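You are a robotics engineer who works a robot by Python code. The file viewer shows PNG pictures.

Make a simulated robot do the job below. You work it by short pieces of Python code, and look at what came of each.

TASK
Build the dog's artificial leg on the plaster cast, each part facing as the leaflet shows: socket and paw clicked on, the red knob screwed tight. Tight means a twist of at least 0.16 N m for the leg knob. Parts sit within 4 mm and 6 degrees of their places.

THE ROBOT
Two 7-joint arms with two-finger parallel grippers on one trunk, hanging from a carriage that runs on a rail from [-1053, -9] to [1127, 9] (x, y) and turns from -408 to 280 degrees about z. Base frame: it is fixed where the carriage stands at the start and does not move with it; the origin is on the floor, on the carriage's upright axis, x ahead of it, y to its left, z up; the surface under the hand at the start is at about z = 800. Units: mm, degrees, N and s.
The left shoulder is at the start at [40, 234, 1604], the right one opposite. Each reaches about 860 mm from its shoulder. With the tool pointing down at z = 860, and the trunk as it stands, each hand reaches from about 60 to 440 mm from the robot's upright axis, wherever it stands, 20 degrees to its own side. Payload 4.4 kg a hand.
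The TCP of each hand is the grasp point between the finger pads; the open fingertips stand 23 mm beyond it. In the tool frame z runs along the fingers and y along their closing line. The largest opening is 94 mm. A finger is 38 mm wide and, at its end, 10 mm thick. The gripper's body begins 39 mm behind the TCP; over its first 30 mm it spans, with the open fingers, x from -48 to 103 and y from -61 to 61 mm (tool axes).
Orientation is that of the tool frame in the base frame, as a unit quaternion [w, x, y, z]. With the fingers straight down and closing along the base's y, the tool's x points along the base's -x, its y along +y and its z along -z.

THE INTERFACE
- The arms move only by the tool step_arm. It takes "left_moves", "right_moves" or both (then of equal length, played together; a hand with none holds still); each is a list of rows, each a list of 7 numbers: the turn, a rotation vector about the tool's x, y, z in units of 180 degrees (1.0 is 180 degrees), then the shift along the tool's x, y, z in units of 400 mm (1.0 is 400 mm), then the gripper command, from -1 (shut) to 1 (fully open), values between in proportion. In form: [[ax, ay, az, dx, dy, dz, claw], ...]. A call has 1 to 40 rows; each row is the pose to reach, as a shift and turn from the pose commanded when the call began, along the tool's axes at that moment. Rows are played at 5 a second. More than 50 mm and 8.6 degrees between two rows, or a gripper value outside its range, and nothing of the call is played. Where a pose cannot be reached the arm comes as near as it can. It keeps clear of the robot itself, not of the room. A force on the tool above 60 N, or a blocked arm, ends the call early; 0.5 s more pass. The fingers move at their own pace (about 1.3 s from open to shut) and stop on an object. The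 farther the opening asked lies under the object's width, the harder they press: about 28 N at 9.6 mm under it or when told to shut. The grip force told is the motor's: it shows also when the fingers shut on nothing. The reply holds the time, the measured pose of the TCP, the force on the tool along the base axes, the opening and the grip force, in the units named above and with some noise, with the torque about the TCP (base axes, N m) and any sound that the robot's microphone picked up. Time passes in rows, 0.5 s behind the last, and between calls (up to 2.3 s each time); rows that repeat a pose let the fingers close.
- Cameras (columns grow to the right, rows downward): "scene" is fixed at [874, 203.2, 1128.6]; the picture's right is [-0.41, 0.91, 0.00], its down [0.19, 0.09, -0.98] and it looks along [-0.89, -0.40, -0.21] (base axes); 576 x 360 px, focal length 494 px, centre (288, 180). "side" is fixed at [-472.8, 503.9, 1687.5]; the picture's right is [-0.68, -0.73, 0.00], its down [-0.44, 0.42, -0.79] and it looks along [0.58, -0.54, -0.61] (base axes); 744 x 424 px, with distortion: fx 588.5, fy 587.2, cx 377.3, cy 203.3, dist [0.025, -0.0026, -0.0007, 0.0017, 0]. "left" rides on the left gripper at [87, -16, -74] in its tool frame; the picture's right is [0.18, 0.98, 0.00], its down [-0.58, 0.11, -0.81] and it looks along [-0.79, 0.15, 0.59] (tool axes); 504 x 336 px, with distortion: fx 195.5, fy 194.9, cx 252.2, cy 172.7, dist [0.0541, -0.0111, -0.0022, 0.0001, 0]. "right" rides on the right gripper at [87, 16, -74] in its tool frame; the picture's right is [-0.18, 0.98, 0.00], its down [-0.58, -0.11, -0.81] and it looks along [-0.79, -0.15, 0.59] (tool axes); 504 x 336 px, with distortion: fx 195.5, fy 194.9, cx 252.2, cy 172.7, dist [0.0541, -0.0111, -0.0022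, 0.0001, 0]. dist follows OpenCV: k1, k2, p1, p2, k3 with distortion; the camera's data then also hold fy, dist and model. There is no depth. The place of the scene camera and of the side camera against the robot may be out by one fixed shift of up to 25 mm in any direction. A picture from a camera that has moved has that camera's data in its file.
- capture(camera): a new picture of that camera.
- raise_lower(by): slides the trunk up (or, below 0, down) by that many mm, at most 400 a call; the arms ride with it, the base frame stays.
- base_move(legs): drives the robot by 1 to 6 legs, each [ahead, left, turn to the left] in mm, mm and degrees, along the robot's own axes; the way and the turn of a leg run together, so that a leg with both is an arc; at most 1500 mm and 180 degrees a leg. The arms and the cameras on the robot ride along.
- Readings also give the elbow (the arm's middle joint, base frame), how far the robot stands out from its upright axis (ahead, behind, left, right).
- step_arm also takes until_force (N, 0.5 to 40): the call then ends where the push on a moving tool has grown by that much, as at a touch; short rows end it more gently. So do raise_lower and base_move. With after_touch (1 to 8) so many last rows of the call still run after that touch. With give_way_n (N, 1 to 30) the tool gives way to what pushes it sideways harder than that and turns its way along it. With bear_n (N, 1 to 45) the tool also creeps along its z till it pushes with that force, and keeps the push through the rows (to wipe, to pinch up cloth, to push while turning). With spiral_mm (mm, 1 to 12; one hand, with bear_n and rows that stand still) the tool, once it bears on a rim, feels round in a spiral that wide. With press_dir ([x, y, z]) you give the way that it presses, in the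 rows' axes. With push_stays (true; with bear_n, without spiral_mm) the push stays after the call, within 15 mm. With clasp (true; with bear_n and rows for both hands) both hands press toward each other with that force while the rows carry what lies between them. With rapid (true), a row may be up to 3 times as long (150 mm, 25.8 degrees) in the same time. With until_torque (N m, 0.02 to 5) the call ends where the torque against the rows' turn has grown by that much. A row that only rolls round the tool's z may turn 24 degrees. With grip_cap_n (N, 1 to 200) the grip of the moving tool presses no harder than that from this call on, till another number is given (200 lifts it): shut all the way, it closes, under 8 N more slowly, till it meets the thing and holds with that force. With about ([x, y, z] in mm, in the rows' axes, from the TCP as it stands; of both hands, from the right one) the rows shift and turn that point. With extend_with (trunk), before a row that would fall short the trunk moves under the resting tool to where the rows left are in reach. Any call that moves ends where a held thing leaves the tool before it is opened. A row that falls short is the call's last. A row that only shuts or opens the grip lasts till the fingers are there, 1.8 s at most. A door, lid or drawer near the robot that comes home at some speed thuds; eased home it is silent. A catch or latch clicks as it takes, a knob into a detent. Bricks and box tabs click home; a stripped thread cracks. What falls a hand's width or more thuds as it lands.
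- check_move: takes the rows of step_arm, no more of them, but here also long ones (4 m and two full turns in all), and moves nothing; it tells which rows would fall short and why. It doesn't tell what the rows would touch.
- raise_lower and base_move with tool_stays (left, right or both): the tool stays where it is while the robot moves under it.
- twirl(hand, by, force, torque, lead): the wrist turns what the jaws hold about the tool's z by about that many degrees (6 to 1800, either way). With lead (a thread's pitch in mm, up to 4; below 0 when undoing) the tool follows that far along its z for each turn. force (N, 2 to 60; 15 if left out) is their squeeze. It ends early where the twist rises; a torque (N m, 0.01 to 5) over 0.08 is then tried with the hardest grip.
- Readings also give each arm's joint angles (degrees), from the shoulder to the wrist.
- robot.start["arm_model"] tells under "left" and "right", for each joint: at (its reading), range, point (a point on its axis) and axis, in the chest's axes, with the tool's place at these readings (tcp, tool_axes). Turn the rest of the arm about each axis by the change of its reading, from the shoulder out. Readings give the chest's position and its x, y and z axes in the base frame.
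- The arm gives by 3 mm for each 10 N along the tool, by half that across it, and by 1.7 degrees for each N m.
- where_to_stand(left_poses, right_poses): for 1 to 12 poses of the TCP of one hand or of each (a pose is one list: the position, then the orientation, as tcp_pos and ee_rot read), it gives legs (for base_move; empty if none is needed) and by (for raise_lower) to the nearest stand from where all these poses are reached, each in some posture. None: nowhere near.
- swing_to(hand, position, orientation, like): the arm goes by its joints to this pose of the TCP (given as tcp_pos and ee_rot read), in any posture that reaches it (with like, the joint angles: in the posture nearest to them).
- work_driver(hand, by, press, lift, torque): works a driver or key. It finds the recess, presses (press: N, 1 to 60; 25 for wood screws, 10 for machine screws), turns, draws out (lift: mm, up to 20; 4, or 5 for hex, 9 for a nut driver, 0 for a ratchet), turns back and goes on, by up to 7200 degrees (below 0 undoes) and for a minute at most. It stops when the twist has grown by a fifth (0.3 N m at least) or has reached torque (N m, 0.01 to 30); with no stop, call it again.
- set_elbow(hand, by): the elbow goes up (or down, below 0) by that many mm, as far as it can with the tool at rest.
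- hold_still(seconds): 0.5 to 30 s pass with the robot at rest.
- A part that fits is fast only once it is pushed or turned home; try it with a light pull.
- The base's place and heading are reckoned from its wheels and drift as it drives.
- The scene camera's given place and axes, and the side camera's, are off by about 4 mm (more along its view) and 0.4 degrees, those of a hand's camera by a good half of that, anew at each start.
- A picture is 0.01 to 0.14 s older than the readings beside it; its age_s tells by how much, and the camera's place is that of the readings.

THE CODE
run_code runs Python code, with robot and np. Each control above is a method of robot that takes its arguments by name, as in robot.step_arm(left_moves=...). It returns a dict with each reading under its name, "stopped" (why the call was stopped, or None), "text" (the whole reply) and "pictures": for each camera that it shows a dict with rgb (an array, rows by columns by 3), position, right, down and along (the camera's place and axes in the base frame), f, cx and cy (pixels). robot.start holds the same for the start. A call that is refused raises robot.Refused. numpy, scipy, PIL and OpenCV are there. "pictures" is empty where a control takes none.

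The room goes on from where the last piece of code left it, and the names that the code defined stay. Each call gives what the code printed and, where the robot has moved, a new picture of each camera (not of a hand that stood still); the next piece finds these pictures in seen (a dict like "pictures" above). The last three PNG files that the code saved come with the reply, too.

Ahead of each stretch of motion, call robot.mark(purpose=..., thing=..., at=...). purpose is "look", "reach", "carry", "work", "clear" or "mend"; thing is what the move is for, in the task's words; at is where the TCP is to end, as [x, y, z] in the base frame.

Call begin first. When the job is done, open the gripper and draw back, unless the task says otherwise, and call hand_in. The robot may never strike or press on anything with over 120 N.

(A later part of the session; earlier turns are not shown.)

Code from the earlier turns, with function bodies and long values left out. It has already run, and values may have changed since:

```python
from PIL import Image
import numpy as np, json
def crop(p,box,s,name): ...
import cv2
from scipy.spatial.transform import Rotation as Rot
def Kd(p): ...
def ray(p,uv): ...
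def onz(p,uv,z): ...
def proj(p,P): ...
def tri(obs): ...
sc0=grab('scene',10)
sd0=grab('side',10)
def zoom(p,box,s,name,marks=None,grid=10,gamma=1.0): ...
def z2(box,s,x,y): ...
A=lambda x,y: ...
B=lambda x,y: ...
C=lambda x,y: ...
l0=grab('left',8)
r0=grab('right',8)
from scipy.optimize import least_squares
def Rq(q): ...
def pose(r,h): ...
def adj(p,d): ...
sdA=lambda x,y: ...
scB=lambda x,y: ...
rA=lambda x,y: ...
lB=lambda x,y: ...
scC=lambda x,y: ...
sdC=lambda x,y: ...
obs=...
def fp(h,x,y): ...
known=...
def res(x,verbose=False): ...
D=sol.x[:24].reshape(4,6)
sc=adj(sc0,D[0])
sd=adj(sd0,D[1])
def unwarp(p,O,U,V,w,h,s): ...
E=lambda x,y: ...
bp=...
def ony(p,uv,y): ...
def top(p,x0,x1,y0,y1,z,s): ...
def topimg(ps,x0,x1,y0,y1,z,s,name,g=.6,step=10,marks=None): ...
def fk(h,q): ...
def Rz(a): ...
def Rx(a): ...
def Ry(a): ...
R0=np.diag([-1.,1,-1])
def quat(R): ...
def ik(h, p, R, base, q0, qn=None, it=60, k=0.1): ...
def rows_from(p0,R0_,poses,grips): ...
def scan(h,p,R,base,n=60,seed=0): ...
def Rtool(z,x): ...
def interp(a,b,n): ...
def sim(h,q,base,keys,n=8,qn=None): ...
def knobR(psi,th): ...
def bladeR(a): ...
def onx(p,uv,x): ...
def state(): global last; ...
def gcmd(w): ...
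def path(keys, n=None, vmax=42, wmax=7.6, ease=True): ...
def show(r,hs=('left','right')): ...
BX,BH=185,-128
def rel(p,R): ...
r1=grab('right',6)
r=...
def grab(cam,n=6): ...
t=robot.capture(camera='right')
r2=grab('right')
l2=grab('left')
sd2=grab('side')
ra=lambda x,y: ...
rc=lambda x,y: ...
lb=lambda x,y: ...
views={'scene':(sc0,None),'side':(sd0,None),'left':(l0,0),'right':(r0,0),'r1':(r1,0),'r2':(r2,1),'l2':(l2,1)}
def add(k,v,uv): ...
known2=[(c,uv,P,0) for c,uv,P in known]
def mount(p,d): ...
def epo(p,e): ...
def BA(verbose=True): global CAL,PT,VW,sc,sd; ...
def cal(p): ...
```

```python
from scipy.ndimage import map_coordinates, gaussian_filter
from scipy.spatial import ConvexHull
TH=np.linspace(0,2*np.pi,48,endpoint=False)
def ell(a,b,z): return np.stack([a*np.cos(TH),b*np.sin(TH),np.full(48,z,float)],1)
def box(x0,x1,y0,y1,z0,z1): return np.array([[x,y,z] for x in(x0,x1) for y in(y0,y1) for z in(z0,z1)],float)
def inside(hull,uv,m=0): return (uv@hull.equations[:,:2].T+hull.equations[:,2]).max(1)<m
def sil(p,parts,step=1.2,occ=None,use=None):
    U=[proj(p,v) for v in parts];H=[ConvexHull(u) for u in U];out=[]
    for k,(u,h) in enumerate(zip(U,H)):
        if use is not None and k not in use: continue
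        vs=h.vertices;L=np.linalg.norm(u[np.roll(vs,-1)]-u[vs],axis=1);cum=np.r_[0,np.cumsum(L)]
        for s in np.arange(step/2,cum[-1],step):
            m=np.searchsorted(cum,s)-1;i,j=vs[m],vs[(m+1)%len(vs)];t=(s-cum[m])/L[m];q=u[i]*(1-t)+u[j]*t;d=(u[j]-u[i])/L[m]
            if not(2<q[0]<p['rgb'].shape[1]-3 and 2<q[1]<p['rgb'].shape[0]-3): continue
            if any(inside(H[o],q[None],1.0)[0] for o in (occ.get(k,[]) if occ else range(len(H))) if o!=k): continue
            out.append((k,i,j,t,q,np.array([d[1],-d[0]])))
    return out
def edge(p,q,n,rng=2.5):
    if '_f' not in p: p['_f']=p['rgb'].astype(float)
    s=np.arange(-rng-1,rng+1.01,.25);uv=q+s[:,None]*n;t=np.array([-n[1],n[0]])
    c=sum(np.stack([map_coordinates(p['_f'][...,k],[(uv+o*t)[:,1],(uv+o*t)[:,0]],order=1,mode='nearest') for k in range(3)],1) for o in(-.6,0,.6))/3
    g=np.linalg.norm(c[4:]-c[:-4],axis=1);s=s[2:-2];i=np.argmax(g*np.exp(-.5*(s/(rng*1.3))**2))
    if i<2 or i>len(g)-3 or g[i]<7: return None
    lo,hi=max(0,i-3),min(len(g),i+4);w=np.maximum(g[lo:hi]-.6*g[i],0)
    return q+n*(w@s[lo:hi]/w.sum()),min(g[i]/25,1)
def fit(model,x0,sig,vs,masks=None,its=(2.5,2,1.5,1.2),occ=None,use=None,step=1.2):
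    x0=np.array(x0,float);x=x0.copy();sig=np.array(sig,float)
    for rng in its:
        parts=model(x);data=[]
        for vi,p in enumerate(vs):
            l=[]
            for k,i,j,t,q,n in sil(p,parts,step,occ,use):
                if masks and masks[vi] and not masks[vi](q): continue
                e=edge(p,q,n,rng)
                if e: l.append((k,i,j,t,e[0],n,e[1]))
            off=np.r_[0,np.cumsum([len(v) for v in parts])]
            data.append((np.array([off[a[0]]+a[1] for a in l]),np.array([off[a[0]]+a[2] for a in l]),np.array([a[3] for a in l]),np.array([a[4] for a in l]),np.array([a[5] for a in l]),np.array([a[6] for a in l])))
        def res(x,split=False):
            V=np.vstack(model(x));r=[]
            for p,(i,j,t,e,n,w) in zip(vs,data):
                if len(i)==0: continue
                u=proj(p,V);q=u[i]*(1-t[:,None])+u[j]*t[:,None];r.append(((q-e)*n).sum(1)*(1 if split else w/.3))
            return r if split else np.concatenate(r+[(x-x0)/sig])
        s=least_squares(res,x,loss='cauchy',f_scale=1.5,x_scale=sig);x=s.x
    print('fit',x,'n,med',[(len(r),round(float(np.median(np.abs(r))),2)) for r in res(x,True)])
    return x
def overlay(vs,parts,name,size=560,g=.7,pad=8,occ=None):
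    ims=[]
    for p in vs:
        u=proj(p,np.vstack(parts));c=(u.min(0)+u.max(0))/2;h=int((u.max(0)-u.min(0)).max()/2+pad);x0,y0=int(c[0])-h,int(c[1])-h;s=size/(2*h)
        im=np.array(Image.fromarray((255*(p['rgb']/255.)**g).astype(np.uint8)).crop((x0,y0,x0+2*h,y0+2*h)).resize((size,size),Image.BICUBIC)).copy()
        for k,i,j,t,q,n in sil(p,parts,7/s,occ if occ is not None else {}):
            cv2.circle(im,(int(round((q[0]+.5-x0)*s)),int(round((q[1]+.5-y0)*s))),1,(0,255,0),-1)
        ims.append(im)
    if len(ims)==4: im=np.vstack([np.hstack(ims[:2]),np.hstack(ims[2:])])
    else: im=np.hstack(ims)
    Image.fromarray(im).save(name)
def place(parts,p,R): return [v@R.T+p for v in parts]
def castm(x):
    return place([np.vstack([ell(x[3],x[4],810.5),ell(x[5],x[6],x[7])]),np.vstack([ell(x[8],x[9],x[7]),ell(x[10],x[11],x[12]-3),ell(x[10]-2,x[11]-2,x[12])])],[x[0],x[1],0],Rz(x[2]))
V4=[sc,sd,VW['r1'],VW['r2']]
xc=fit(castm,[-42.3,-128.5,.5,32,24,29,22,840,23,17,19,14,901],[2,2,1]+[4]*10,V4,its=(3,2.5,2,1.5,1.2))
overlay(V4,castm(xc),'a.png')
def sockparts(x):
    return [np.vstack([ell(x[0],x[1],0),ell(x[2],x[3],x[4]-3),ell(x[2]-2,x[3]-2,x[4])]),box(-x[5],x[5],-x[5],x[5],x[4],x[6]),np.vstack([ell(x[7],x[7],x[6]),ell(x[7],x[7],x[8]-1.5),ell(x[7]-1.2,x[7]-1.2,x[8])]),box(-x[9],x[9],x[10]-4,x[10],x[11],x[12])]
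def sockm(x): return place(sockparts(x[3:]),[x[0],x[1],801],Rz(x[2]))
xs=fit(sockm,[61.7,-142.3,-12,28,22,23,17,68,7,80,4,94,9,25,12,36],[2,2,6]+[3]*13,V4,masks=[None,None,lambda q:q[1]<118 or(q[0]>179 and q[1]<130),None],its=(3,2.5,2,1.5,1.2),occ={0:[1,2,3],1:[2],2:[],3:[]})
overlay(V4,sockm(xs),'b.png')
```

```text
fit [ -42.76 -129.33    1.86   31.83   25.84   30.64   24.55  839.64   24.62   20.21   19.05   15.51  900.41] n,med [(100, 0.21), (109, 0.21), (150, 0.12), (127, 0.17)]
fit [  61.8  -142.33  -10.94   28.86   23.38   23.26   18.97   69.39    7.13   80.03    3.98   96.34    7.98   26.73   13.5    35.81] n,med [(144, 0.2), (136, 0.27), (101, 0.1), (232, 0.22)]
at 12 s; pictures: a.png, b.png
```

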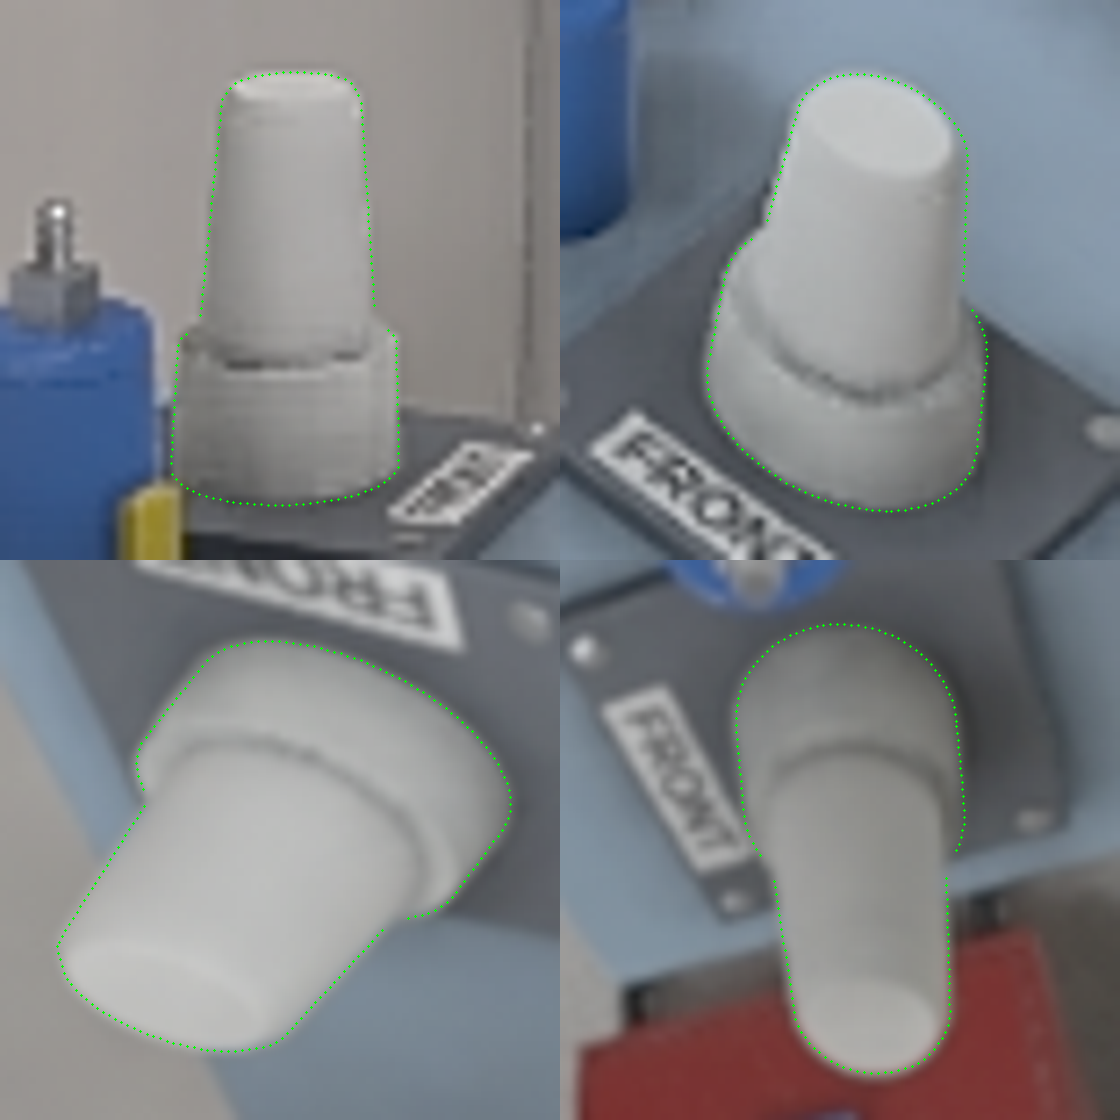

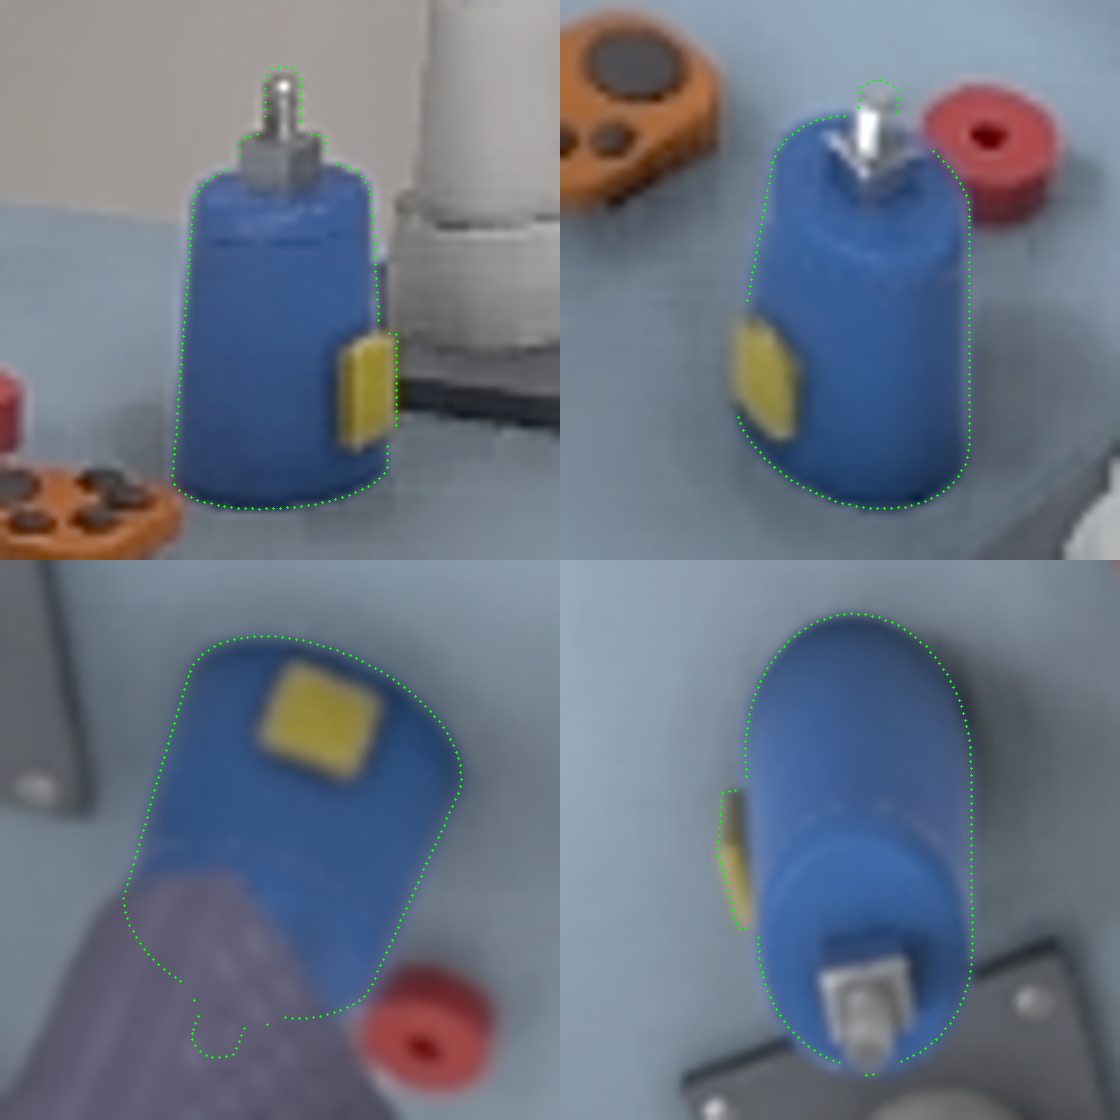

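```python
b=tri([(VW['r1'],rc(922,521)),(sc,A(645,555)),(sd,C(390,448))]);print(b,np.degrees(np.arctan2(b[0][1]+142.33,b[0][0]-61.8))-90)
e1,e2=onz(VW['r2'],ra(274,680),881),onz(VW['r2'],ra(365,659),881);print(e1,e2,np.degrees(np.arctan2(*(e1-e2)[1::-1]))-90)
last=r
def go(h,keys,w,n=None,vmax=42,wmax=7.6,hold=0,start=None,dry=False,**kw):
    # keys: absolute poses; w: opening in mm (number or per-row function of progress)
    global last
    p0,Rs0=start if start is not None else pose(last,h)
    g=path([(p0,Rs0)]+[(np.array(p,float),R) for p,R in keys],n=n,vmax=vmax,wmax=wmax);g=g+[g[-1]]*hold
    ws=[gcmd(w((i+1)/len(g)) if callable(w) else w) for i in range(len(g))]
    rows=rows_from(p0,Rs0,g,ws)
    if dry: print(len(rows),robot.check_move(**{h+'_moves':rows})['text']);return g
    last=robot.step_arm(**{h+'_moves':rows},**kw);show(last,(h,));return last
Rsock=Rz(-180-11.5)@R0
robot.mark(purpose='reach',thing='socket',at=[61.8,-142.3,866])
go('right',[((64,-142.7,935),Rsock),((61.8,-142.3,866),Rsock)],66,vmax=26)
```

```text
(array([  66.94, -117.27,  825.45]), [1.3, 1.1, 0.1]) -11.591067572019966
[  69.48 -136.97  881.  ] [  67.49 -151.1   881.  ] -8.033440903706392
t 13.9 stopped: None
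right [  62.6 -140.6  865.7] z [ 0.  0. -1.] x [ 0.98 -0.2   0.  ] F [0.4, 0.4, 0.1] T [0.02, -0.02, -0.01] w 65.9 0.0 
   q [-16.3, -4.5, -34.7, 78.0, -13.7, -67.5, 102.0] elb [52.9, 148.3, 1179.7]
  > right joints allow a turn about the tool's z of: [20.0, -360.0]
at 14 s; pictures: scene, right, side
```

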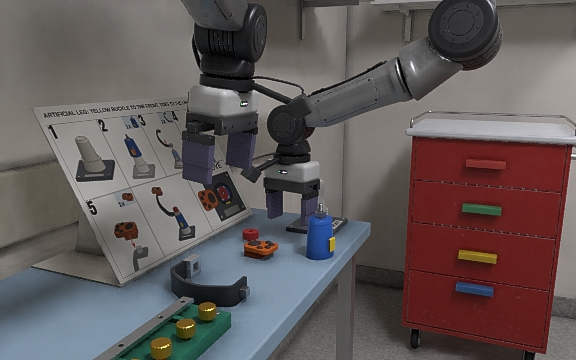

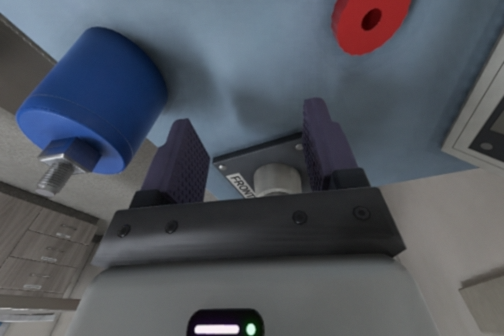

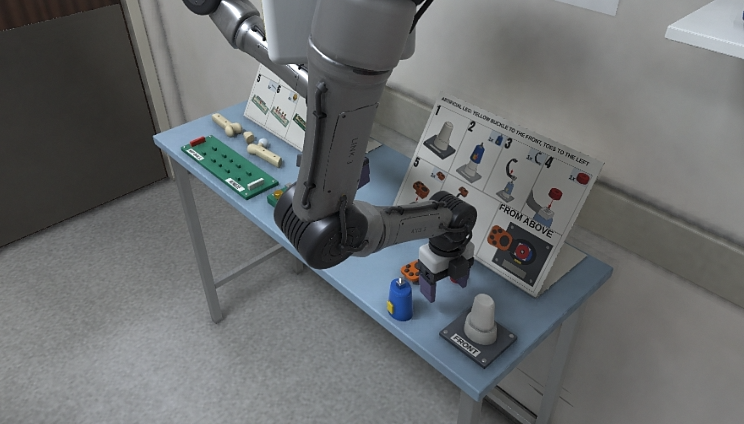

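```python
print(last['text'])
sc3=cal(grab('scene'));sd3=cal(grab('side'));r3=cal(grab('right'));l3=cal(grab('left'))
X,e=tri([(sc3,(321,204)),(sd3,(401,278)),(r3,(47,190))]);print(X,e)
SP=xs[3:].copy()
def sockm2(x): return place(sockparts(SP),[x[0],x[1],x[2]],Rz(x[3]))
SOCC={0:[1,2,3],1:[2],2:[],3:[]}
xs2=fit(sockm2,[X[0],X[1],801,-11],[4,4,.5,20],[sc3,sd3,r3],its=(5,4,3,2,1.5,1.2),occ=SOCC)
overlay([sc3,sd3,r3],sockm2(xs2),'a.png',size=500)
Image.fromarray(np.abs(sd3['rgb'].astype(int)-sd2['rgb']).clip(0,85).astype(np.uint8)*3).save('b.png')
Image.fromarray(l3['rgb']).resize((1008,672),Image.BICUBIC).save('c.png')
```

```text
t: 13.9
left_tcp_pos: [337.9, -125.1, 1008.5]
left_ee_rot: [0.045, 0.706, 0.705, -0.048]
left_force: [1.2, 0.9, 0.0]
left_torque: [-0.04, 0.02, 0.0]
left_width: 94.2
left_gripper_force: 0.0
left_joint angles: [-56.4, 24.8, -27.3, 125.0, -19.3, -64.5, 80.6]
left_elbow: [620.1, -46.1, 1329.0]
right_tcp_pos: [62.6, -140.6, 865.7]
right_ee_rot: [-0.001, 0.995, -0.102, 0.001]
right_force: [0.4, 0.4, 0.1]
right_torque: [0.02, -0.02, -0.01]
right_width: 65.9
right_gripper_force: 0.0
right_joint angles: [-16.3, -4.5, -34.7, 78.0, -13.7, -67.5, 102.0]
right_elbow: [52.9, 148.3, 1179.7]
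right joints allow a turn about the tool's z of: [20.0, -360.0]
trunk travel left (down, up): [-681.0, 89.0]
robot x, y, heading: [174.8, 1.7, -127.8]
stands out: [263.0, 316.0, 455.0, 297.0]
chest position: [178.1, 2.0, 1544.0]
chest axes: [[-0.6136, -0.7896, -0.0001], [0.7896, -0.6136, -0.0001], [0.0, -0.0001, 1.0]]
[105.53 -63.89 892.87] [0.5, 0.9, 0.9]
fit [107.59 -65.88 800.41  -6.35] n,med [(155, 0.37), (141, 0.33), (515, 0.21)]
at 14 s; pictures: a.png, b.png, c.png
```

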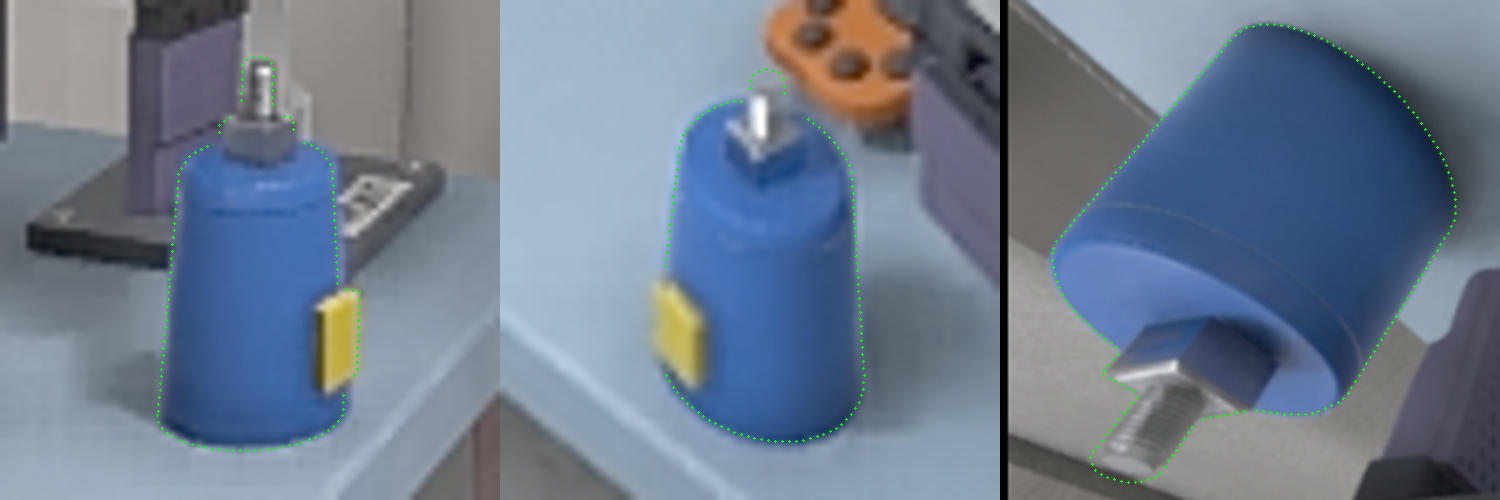

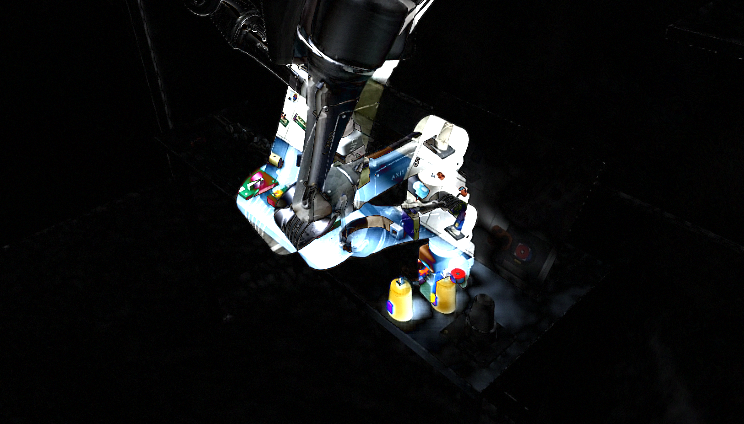

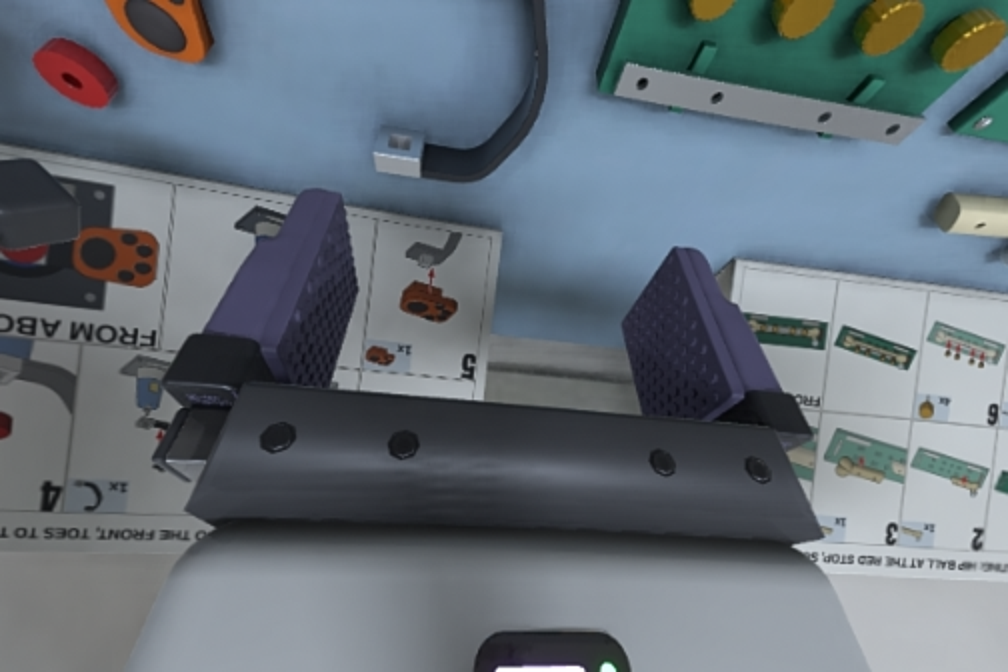

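```python
xs3=fit(sockm,[107.6,-65.9,-6.3,*SP],[2,2,6]+[1]*13,[sc3,sd3,r3],its=(2,1.5,1.2),occ=SOCC)
s3a=lambda: None
Rsock=Rz(-180-6.5)@R0
K=[((64,-136,915),Rz(-191)@R0),((85,-103,938),Rz(-189)@R0),((106,-69,922),Rsock),((107.3,-66.3,866),Rsock)]
g=go('right',K,66,vmax=24,dry=True);print(np.array([a[0] for a in g]))
```

```text
fit [107.37 -65.54 -10.58  29.17  23.88  23.76  19.39  68.47   6.89  79.1    3.83  94.91   5.92  27.47  13.66  35.82] n,med [(158, 0.31), (133, 0.25), (520, 0.22)]
11 every row is in reach
[[  62.64 -140.45  875.75]
 [  62.97 -139.33  893.96]
 [  63.79 -136.67  912.11]
 [  68.87 -127.85  926.39]
 [  80.63 -109.82  936.83]
 [  92.11  -91.61  936.12]
 [ 103.71  -72.84  927.31]
 [ 106.45  -68.08  915.2 ]
 [ 107.04  -66.84  896.33]
 [ 107.27  -66.36  876.86]
 [ 107.3   -66.3   866.  ]]
at 14 s; pictures: scene, side
```

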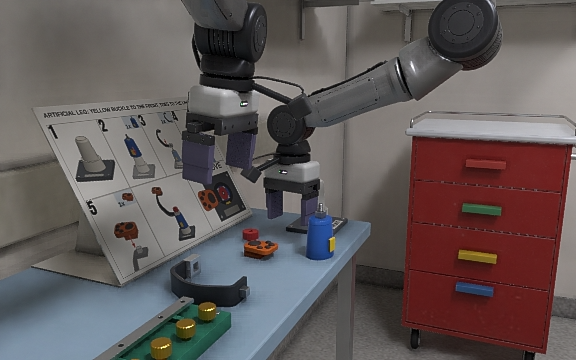

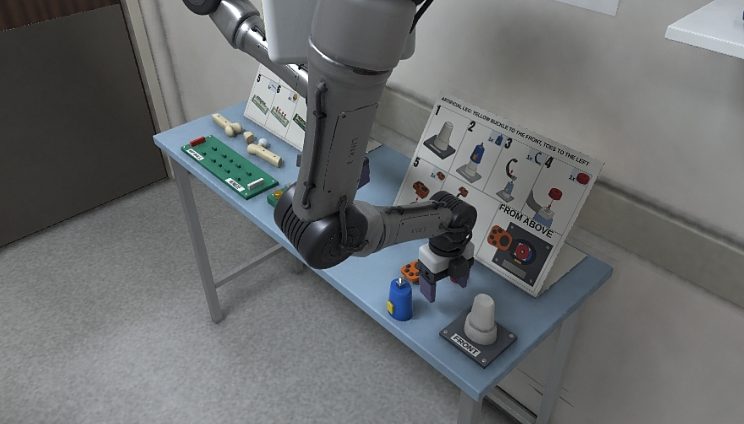

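```python
Rsock=Rz(-180-10.5)@R0
K=[((64,-136,915),Rz(-191)@R0),((85,-103,938),Rsock),((106,-68.5,922),Rsock),((107.4,-65.6,866),Rsock)]
robot.mark(purpose='mend',thing='socket',at=[107.4,-65.6,866])
go('right',K,66,vmax=24)
r4=cal(grab('right'));sc4=cal(grab('scene'));sd4=cal(grab('side'))
zoom(r4,(150,0,370,220),4.5,'a.png',gamma=.8)
```

```text
t 16.6 stopped: None
right [107.3 -65.5 863.8] z [ 0. -0. -1.] x [ 0.98 -0.18  0.  ] F [0.1, 0.4, 0.0] T [-0.01, 0.01, -0.02] w 65.9 0.0 
   q [-25.8, -0.5, -38.1, 83.4, -17.6, -63.9, 105.3] elb [74.4, 210.8, 1194.6]
  > right joints allow a turn about the tool's z of: [30.0, -360.0]
at 17 s; pictures: scene, right, side, a.png
```

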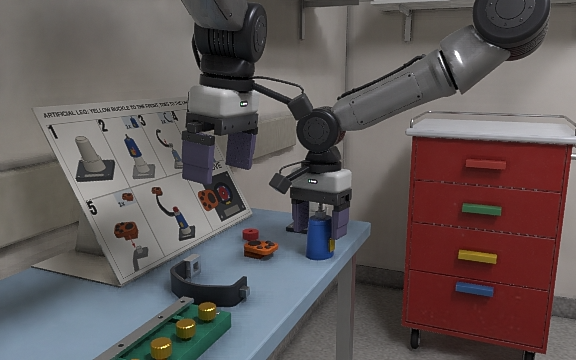

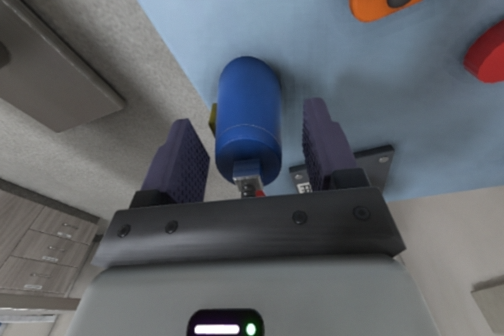

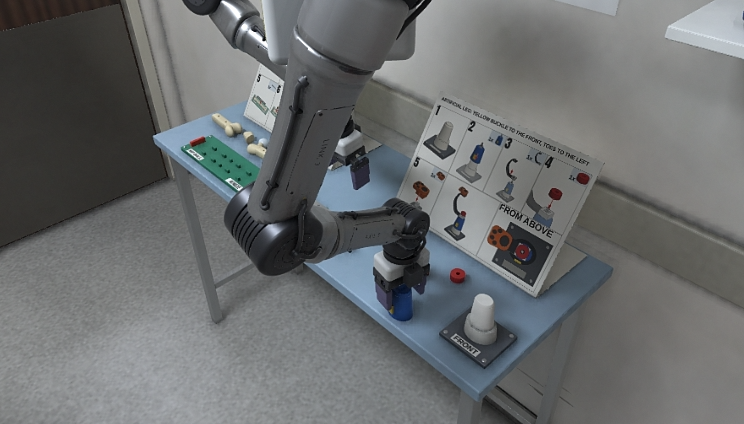

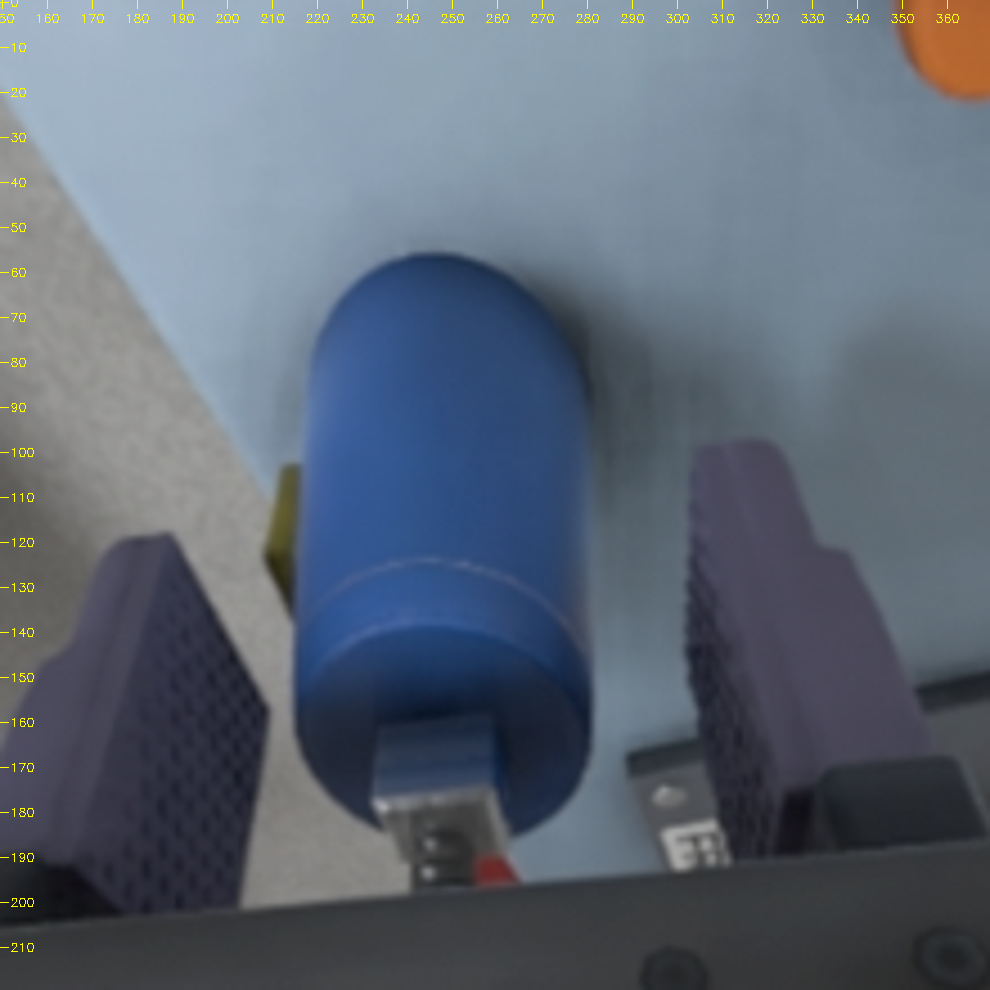

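```python
SP=(xs[3:]+xs3[3:])/2;SP[9]=8
def fitsock(vs,p0,yaw,masks,sig=(2,2,1.5,2,2,5)):
    m=lambda x:place(sockparts(SP),x[:3],Rot.from_euler('xyz',x[3:6],degrees=True).as_matrix())
    x=fit(m,[*p0,0,0,yaw],sig,vs,masks=masks,its=(3,2,1.5,1.2),occ=SOCC);return x,m(x)
x,parts=fitsock([sc4,sd4,r4],[107.4,-65.6,801],-10.5,[lambda q:q[1]>240 or q[0]<320,lambda q:q[1]>308,lambda q:q[1]<185],sig=(2,2,1,.1,.1,5))
robot.mark(purpose='reach',thing='socket',at=[107.4,-65.6,864])
last=robot.step_arm(right_moves=[[0,0,0,0,0,0,-1]]);show(last,('right',))
r5=cal(grab('right'));sc5=cal(grab('scene'));sd5=cal(grab('side'))
x,parts=fitsock([sc5,sd5,r5],x[:3],x[5],[lambda q:q[1]>240,lambda q:q[1]>308,lambda q:q[1]<112 or(q[1]<120 and q[0]<230)],sig=(2,2,1,1,1,5))
overlay([sc5,sd5,r5],parts,'a.png',size=500)
```

```text
fit [107.21 -64.3  800.83   0.09  -0.06 -11.38] n,med [(106, 0.25), (43, 0.27), (296, 0.29)]
t 18.1 stopped: None
right [107.3 -65.3 863.6] z [ 0. -0. -1.] x [ 0.98 -0.18  0.  ] F [0.6, -0.4, -0.1] T [0.02, 0.01, 0.01] w 41.0 28.1 
   q [-25.8, -0.5, -38.1, 83.3, -17.6, -63.8, 105.3] elb [74.4, 210.8, 1194.6]
  > right joints allow a turn about the tool's z of: [30.0, -360.0]
fit [107.26 -64.87 800.71   0.53  -0.32  -8.94] n,med [(64, 0.24), (43, 0.28), (134, 0.17)]
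at 18 s; pictures: scene, right, side, a.png
```

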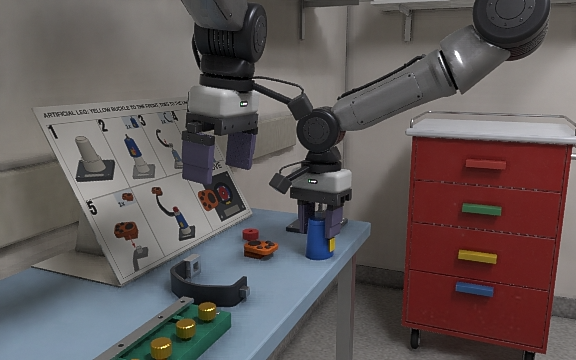

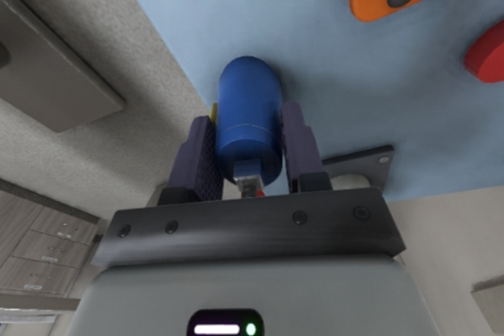

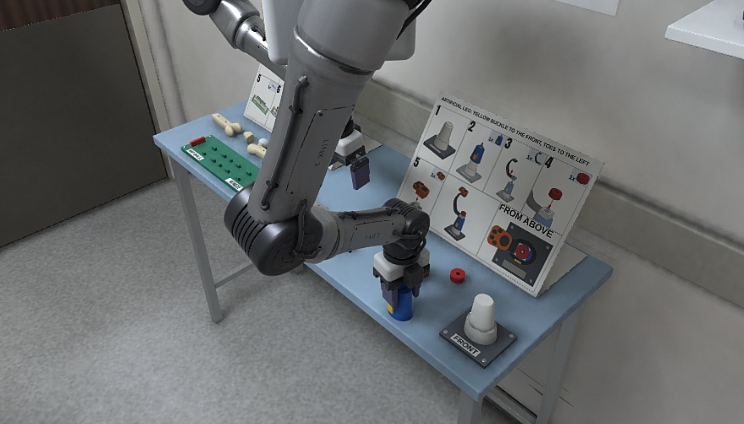

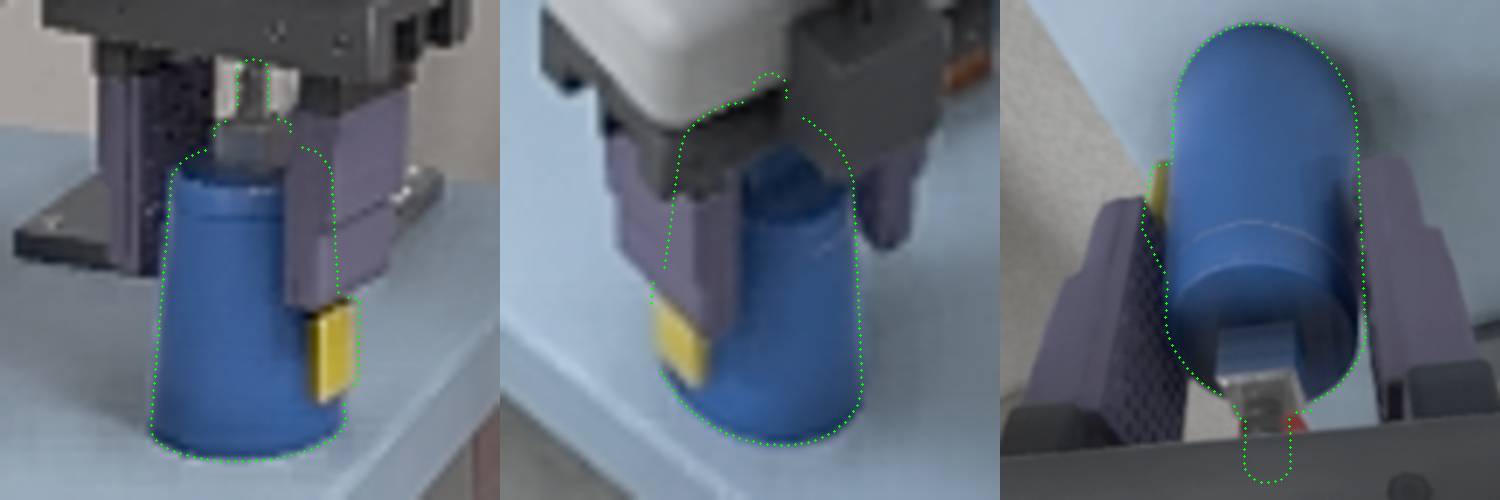

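```python
Rc=Rz(-180+0.5)@R0
robot.mark(purpose='carry',thing='socket',at=[-42.6,-129.3,972])
go('right',[((100,-69,925),Rz(-189)@R0),((40,-95,980),Rz(-184)@R0),((-30,-124,986),Rc),((-42.6,-129.3,972),Rc)],0,vmax=32)
r6=cal(grab('right'));sc6=cal(grab('scene'));sd6=cal(grab('side'))
p,R=pose(last,'right')
x,parts=fitsock([sc6,sd6,r6],p-[0,0,62.7],0.5,[lambda q:q[1]>proj(sc6,p-[0,0,25])[0,1],lambda q:q[1]>proj(sd6,p-[0,0,42])[0,1],lambda q:q[1]<112 or(q[1]<120 and q[0]<230)],sig=(2,2,1,1,1,3))
overlay([sc6,sd6,r6],parts+castm(xc),'a.png',size=520)
```

```text
t 20.5 stopped: None
right [ -43.9 -130.8  974.9] z [-0.    0.01 -1.  ] x [1.   0.01 0.  ] F [-0.5, 0.3, -0.3] T [0.0, -0.02, 0.02] w 41.0 28.5 
   q [-15.4, 7.6, -31.6, 105.7, -2.0, -88.9, 84.0] elb [-11.3, 191.7, 1177.7]
  > right joints allow a turn about the tool's z of: [60.0, -350.0]
fit [ -44.02 -128.8   913.22    0.76    0.76   -0.52] n,med [(57, 0.3), (75, 0.11), (139, 0.19)]
at 20 s; pictures: scene, right, side, a.png
```

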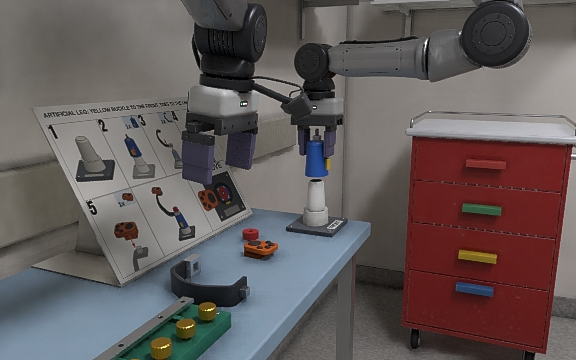

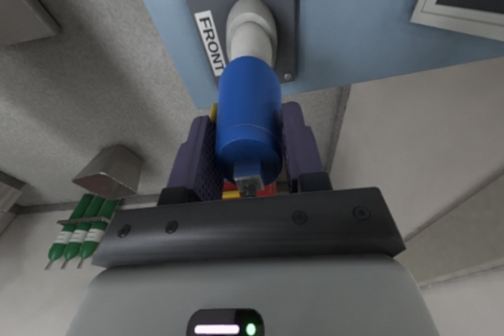

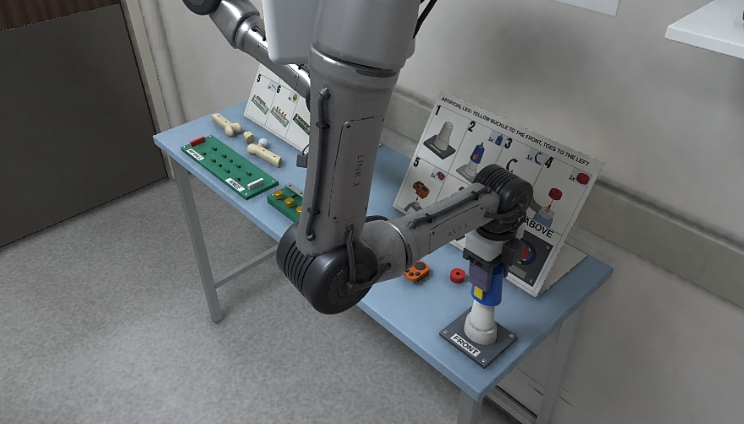

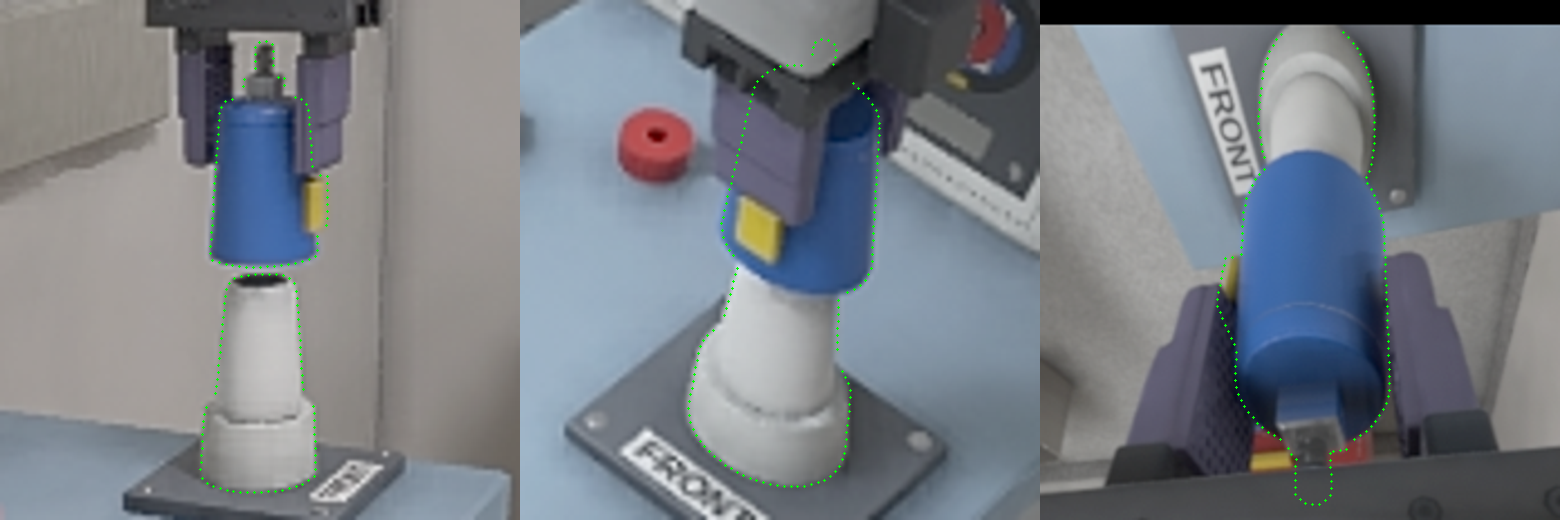

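```python
def line(h,d,n,g,rot=(0,0,0),**kw):
    # shift d and turn rot (deg rotvec), base axes, from the commanded pose
    global last
    p,R=pose(last,h)
    rows=[[*map(float,R.T@np.array(rot,float)/180*t),*map(float,R.T@np.array(d,float)*t/400),g] for t in np.arange(1,n+1)/n]
    last=robot.step_arm(**{h+'_moves':rows},**kw);show(last,(h,));return last
robot.mark(purpose='carry',thing='socket',at=[-43,-130.5,902])
p,R=pose(last,'right')
ds=[np.array([1.0,0.2,-z]) for z in list(range(5,66,5))+[68,71,73,75,77]]
rows=[[*map(float,R.T@np.array([-.5,-.3,0])/180),*map(float,R.T@d/400),-1] for d in ds]
last=robot.step_arm(right_moves=rows,until_force=7);show(last,('right',))
```

```text
t 24.3 stopped: stopped in row 17 (right hand): the force on the tool changed by as much as was asked; the commanded pose now lies on the row's line, as far along as the tool got
right [ -40.7 -130.5  903.7] z [ 0.   -0.01 -1.  ] x [1.   0.01 0.  ] F [-0.4, 0.1, 1.0] T [0.04, -0.05, -0.02] w 41.0 28.0 
   q [-13.8, 6.0, -31.0, 91.0, -1.9, -75.8, 83.5] elb [-9.7, 178.3, 1174.5]
  > right joints allow a turn about the tool's z of: [60.0, -350.0]
  > heard: snap
  > stopped in row 17 (right hand): the force on the tool changed by as much as was asked; the commanded pose now lies on the row's line, as far along as the tool got
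at 24 s; pictures: scene, right, side
```

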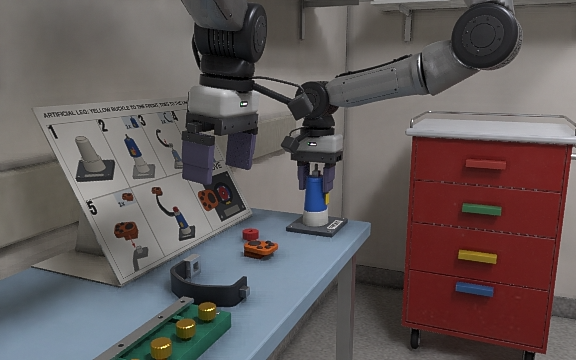

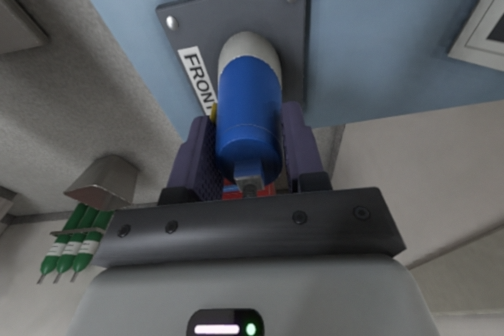

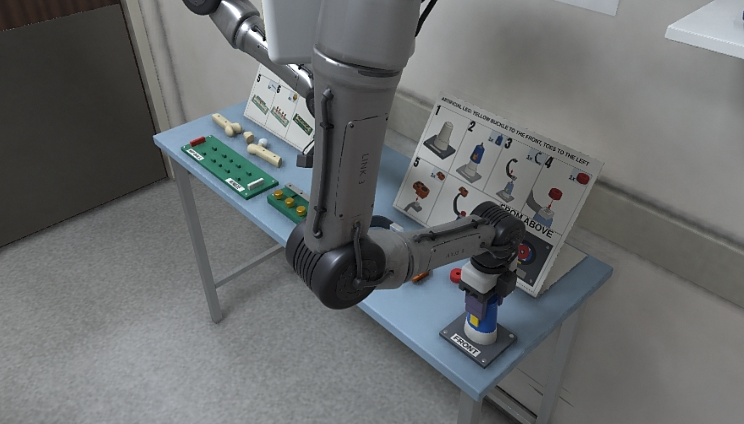

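```python
robot.mark(purpose='work',thing='socket',at=[-41,-130.5,902])
line('right',[0,0,-6],6,-1,until_force=14)
line('right',[0,0,3],2,-1)
```

```text
t 26.1 stopped: stopped in row 6 (right hand): the force on the tool changed by as much as was asked; the commanded pose now lies on the row's line, as far along as the tool got
right [ -40.7 -130.5  903.7] z [ 0.   -0.01 -1.  ] x [1.   0.01 0.  ] F [1.2, -0.1, 0.1] T [0.08, 0.01, -0.03] w 41.0 28.1 
   q [-13.8, 5.9, -30.9, 91.0, -2.0, -75.8, 83.4] elb [-13.0, 177.2, 1172.7]
  > right joints allow a turn about the tool's z of: [60.0, -350.0]
  > stopped in row 6 (right hand): the force on the tool changed by as much as was asked; the commanded pose now lies on the row's line, as far along as the tool got
t 26.6 stopped: None
right [ -40.7 -130.5  903.7] z [ 0.   -0.01 -1.  ] x [ 1.    0.01 -0.  ] F [-1.1, -0.5, -9.9] T [0.01, -0.02, -0.02] w 41.0 27.7 
   q [-13.8, 5.9, -30.9, 91.0, -2.0, -75.9, 83.4] elb [-13.0, 177.2, 1172.7]
  > right joints allow a turn about the tool's z of: [60.0, -350.0]
at 27 s; pictures: scene, side
```

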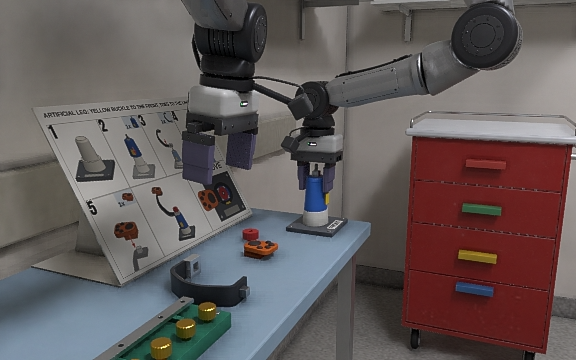

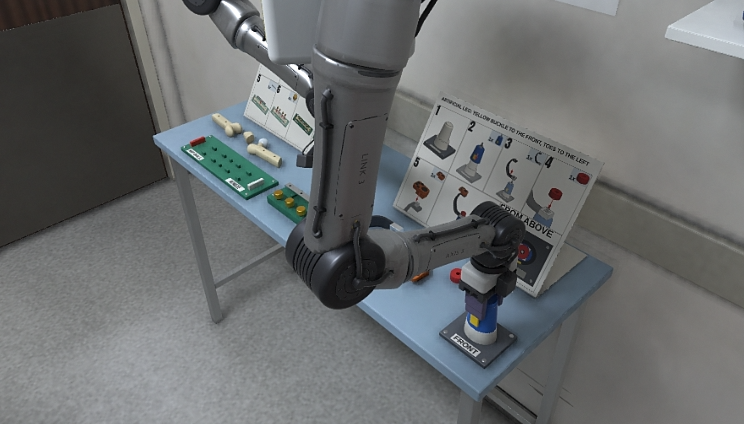

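```python
def gripper(w,h='right'):
    o=w/2;sg=1 if h=='right' else -1
    P=[box(-19,19,o,o+10,0,23),box(-19,19,-o-10,-o,0,23),box(-19,19,o,o+14,-28,0),box(-19,19,-o-14,-o,-28,0),box(-19,19,o,o+16,-39,-28),box(-19,19,-o-16,-o,-39,-28),
       box(-21,21,-52,52,-61,-39),box(-48,-20,-16,16,-100,-44),box(-35,35,-48,48,-97,-60),box(-36,36,-36,36,-125,-97),box(-48,48,-48,48,-208,-120)]
    al=np.array([-.79,-.15*sg,.59]);rt=np.array([-.18*sg,.98,0]);dn=np.cross(al,rt)
    P.append(box(-21,21,-21,21,-26,0)@np.stack([rt,dn,al])+[87,16*sg,-74])
    return P
def wire(p,parts,name,box_=None,s=5,g=.6):
    u=proj(p,np.vstack(parts));x0,y0,x1,y1=box_ or [int(u[:,0].min()-10),int(u[:,1].min()-10),int(u[:,0].max()+10),int(u[:,1].max()+10)]
    im=np.array(Image.fromarray((255*(p['rgb']/255.)**g).astype(np.uint8)).crop((x0,y0,x1,y1)).resize((int((x1-x0)*s),int((y1-y0)*s)),Image.BICUBIC)).copy()
    for v in parts:
        u=proj(p,v);h=ConvexHull(u);cv2.polylines(im,[np.round((u[h.vertices]+.5-[x0,y0])*s).astype(np.int32)],True,(0,255,0),1)
    Image.fromarray(im).save(name)
sc7=cal(grab('scene'));sd7=cal(grab('side'));r7=cal(grab('right'))
wire(sc7,place(gripper(41),*pose(last,'right'))+place(gripper(94,'left'),*pose(last,'left')),'a.png',s=5.5)
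wire(sd7,place(gripper(41),*pose(last,'right')),'b.png',s=7)
def knobm(x): return place([np.vstack([ell(x[2],x[2],801),ell(x[2],x[2],x[3])])],[x[0],x[1],0],np.eye(3))
xk=fit(knobm,[86.5,-214.3,15,819],[2,2,2,2],[sc,sd6,VW['r2'],VW['l2']])
overlay([sc,sd6,VW['r2'],VW['l2']],knobm(xk),'c.png',size=350)
```

```text
fit [  85.74 -214.87   15.45  818.79] n,med [(41, 0.37), (43, 0.6), (82, 0.2), (75, 0.14)]
at 27 s; pictures: a.png, b.png, c.png
```

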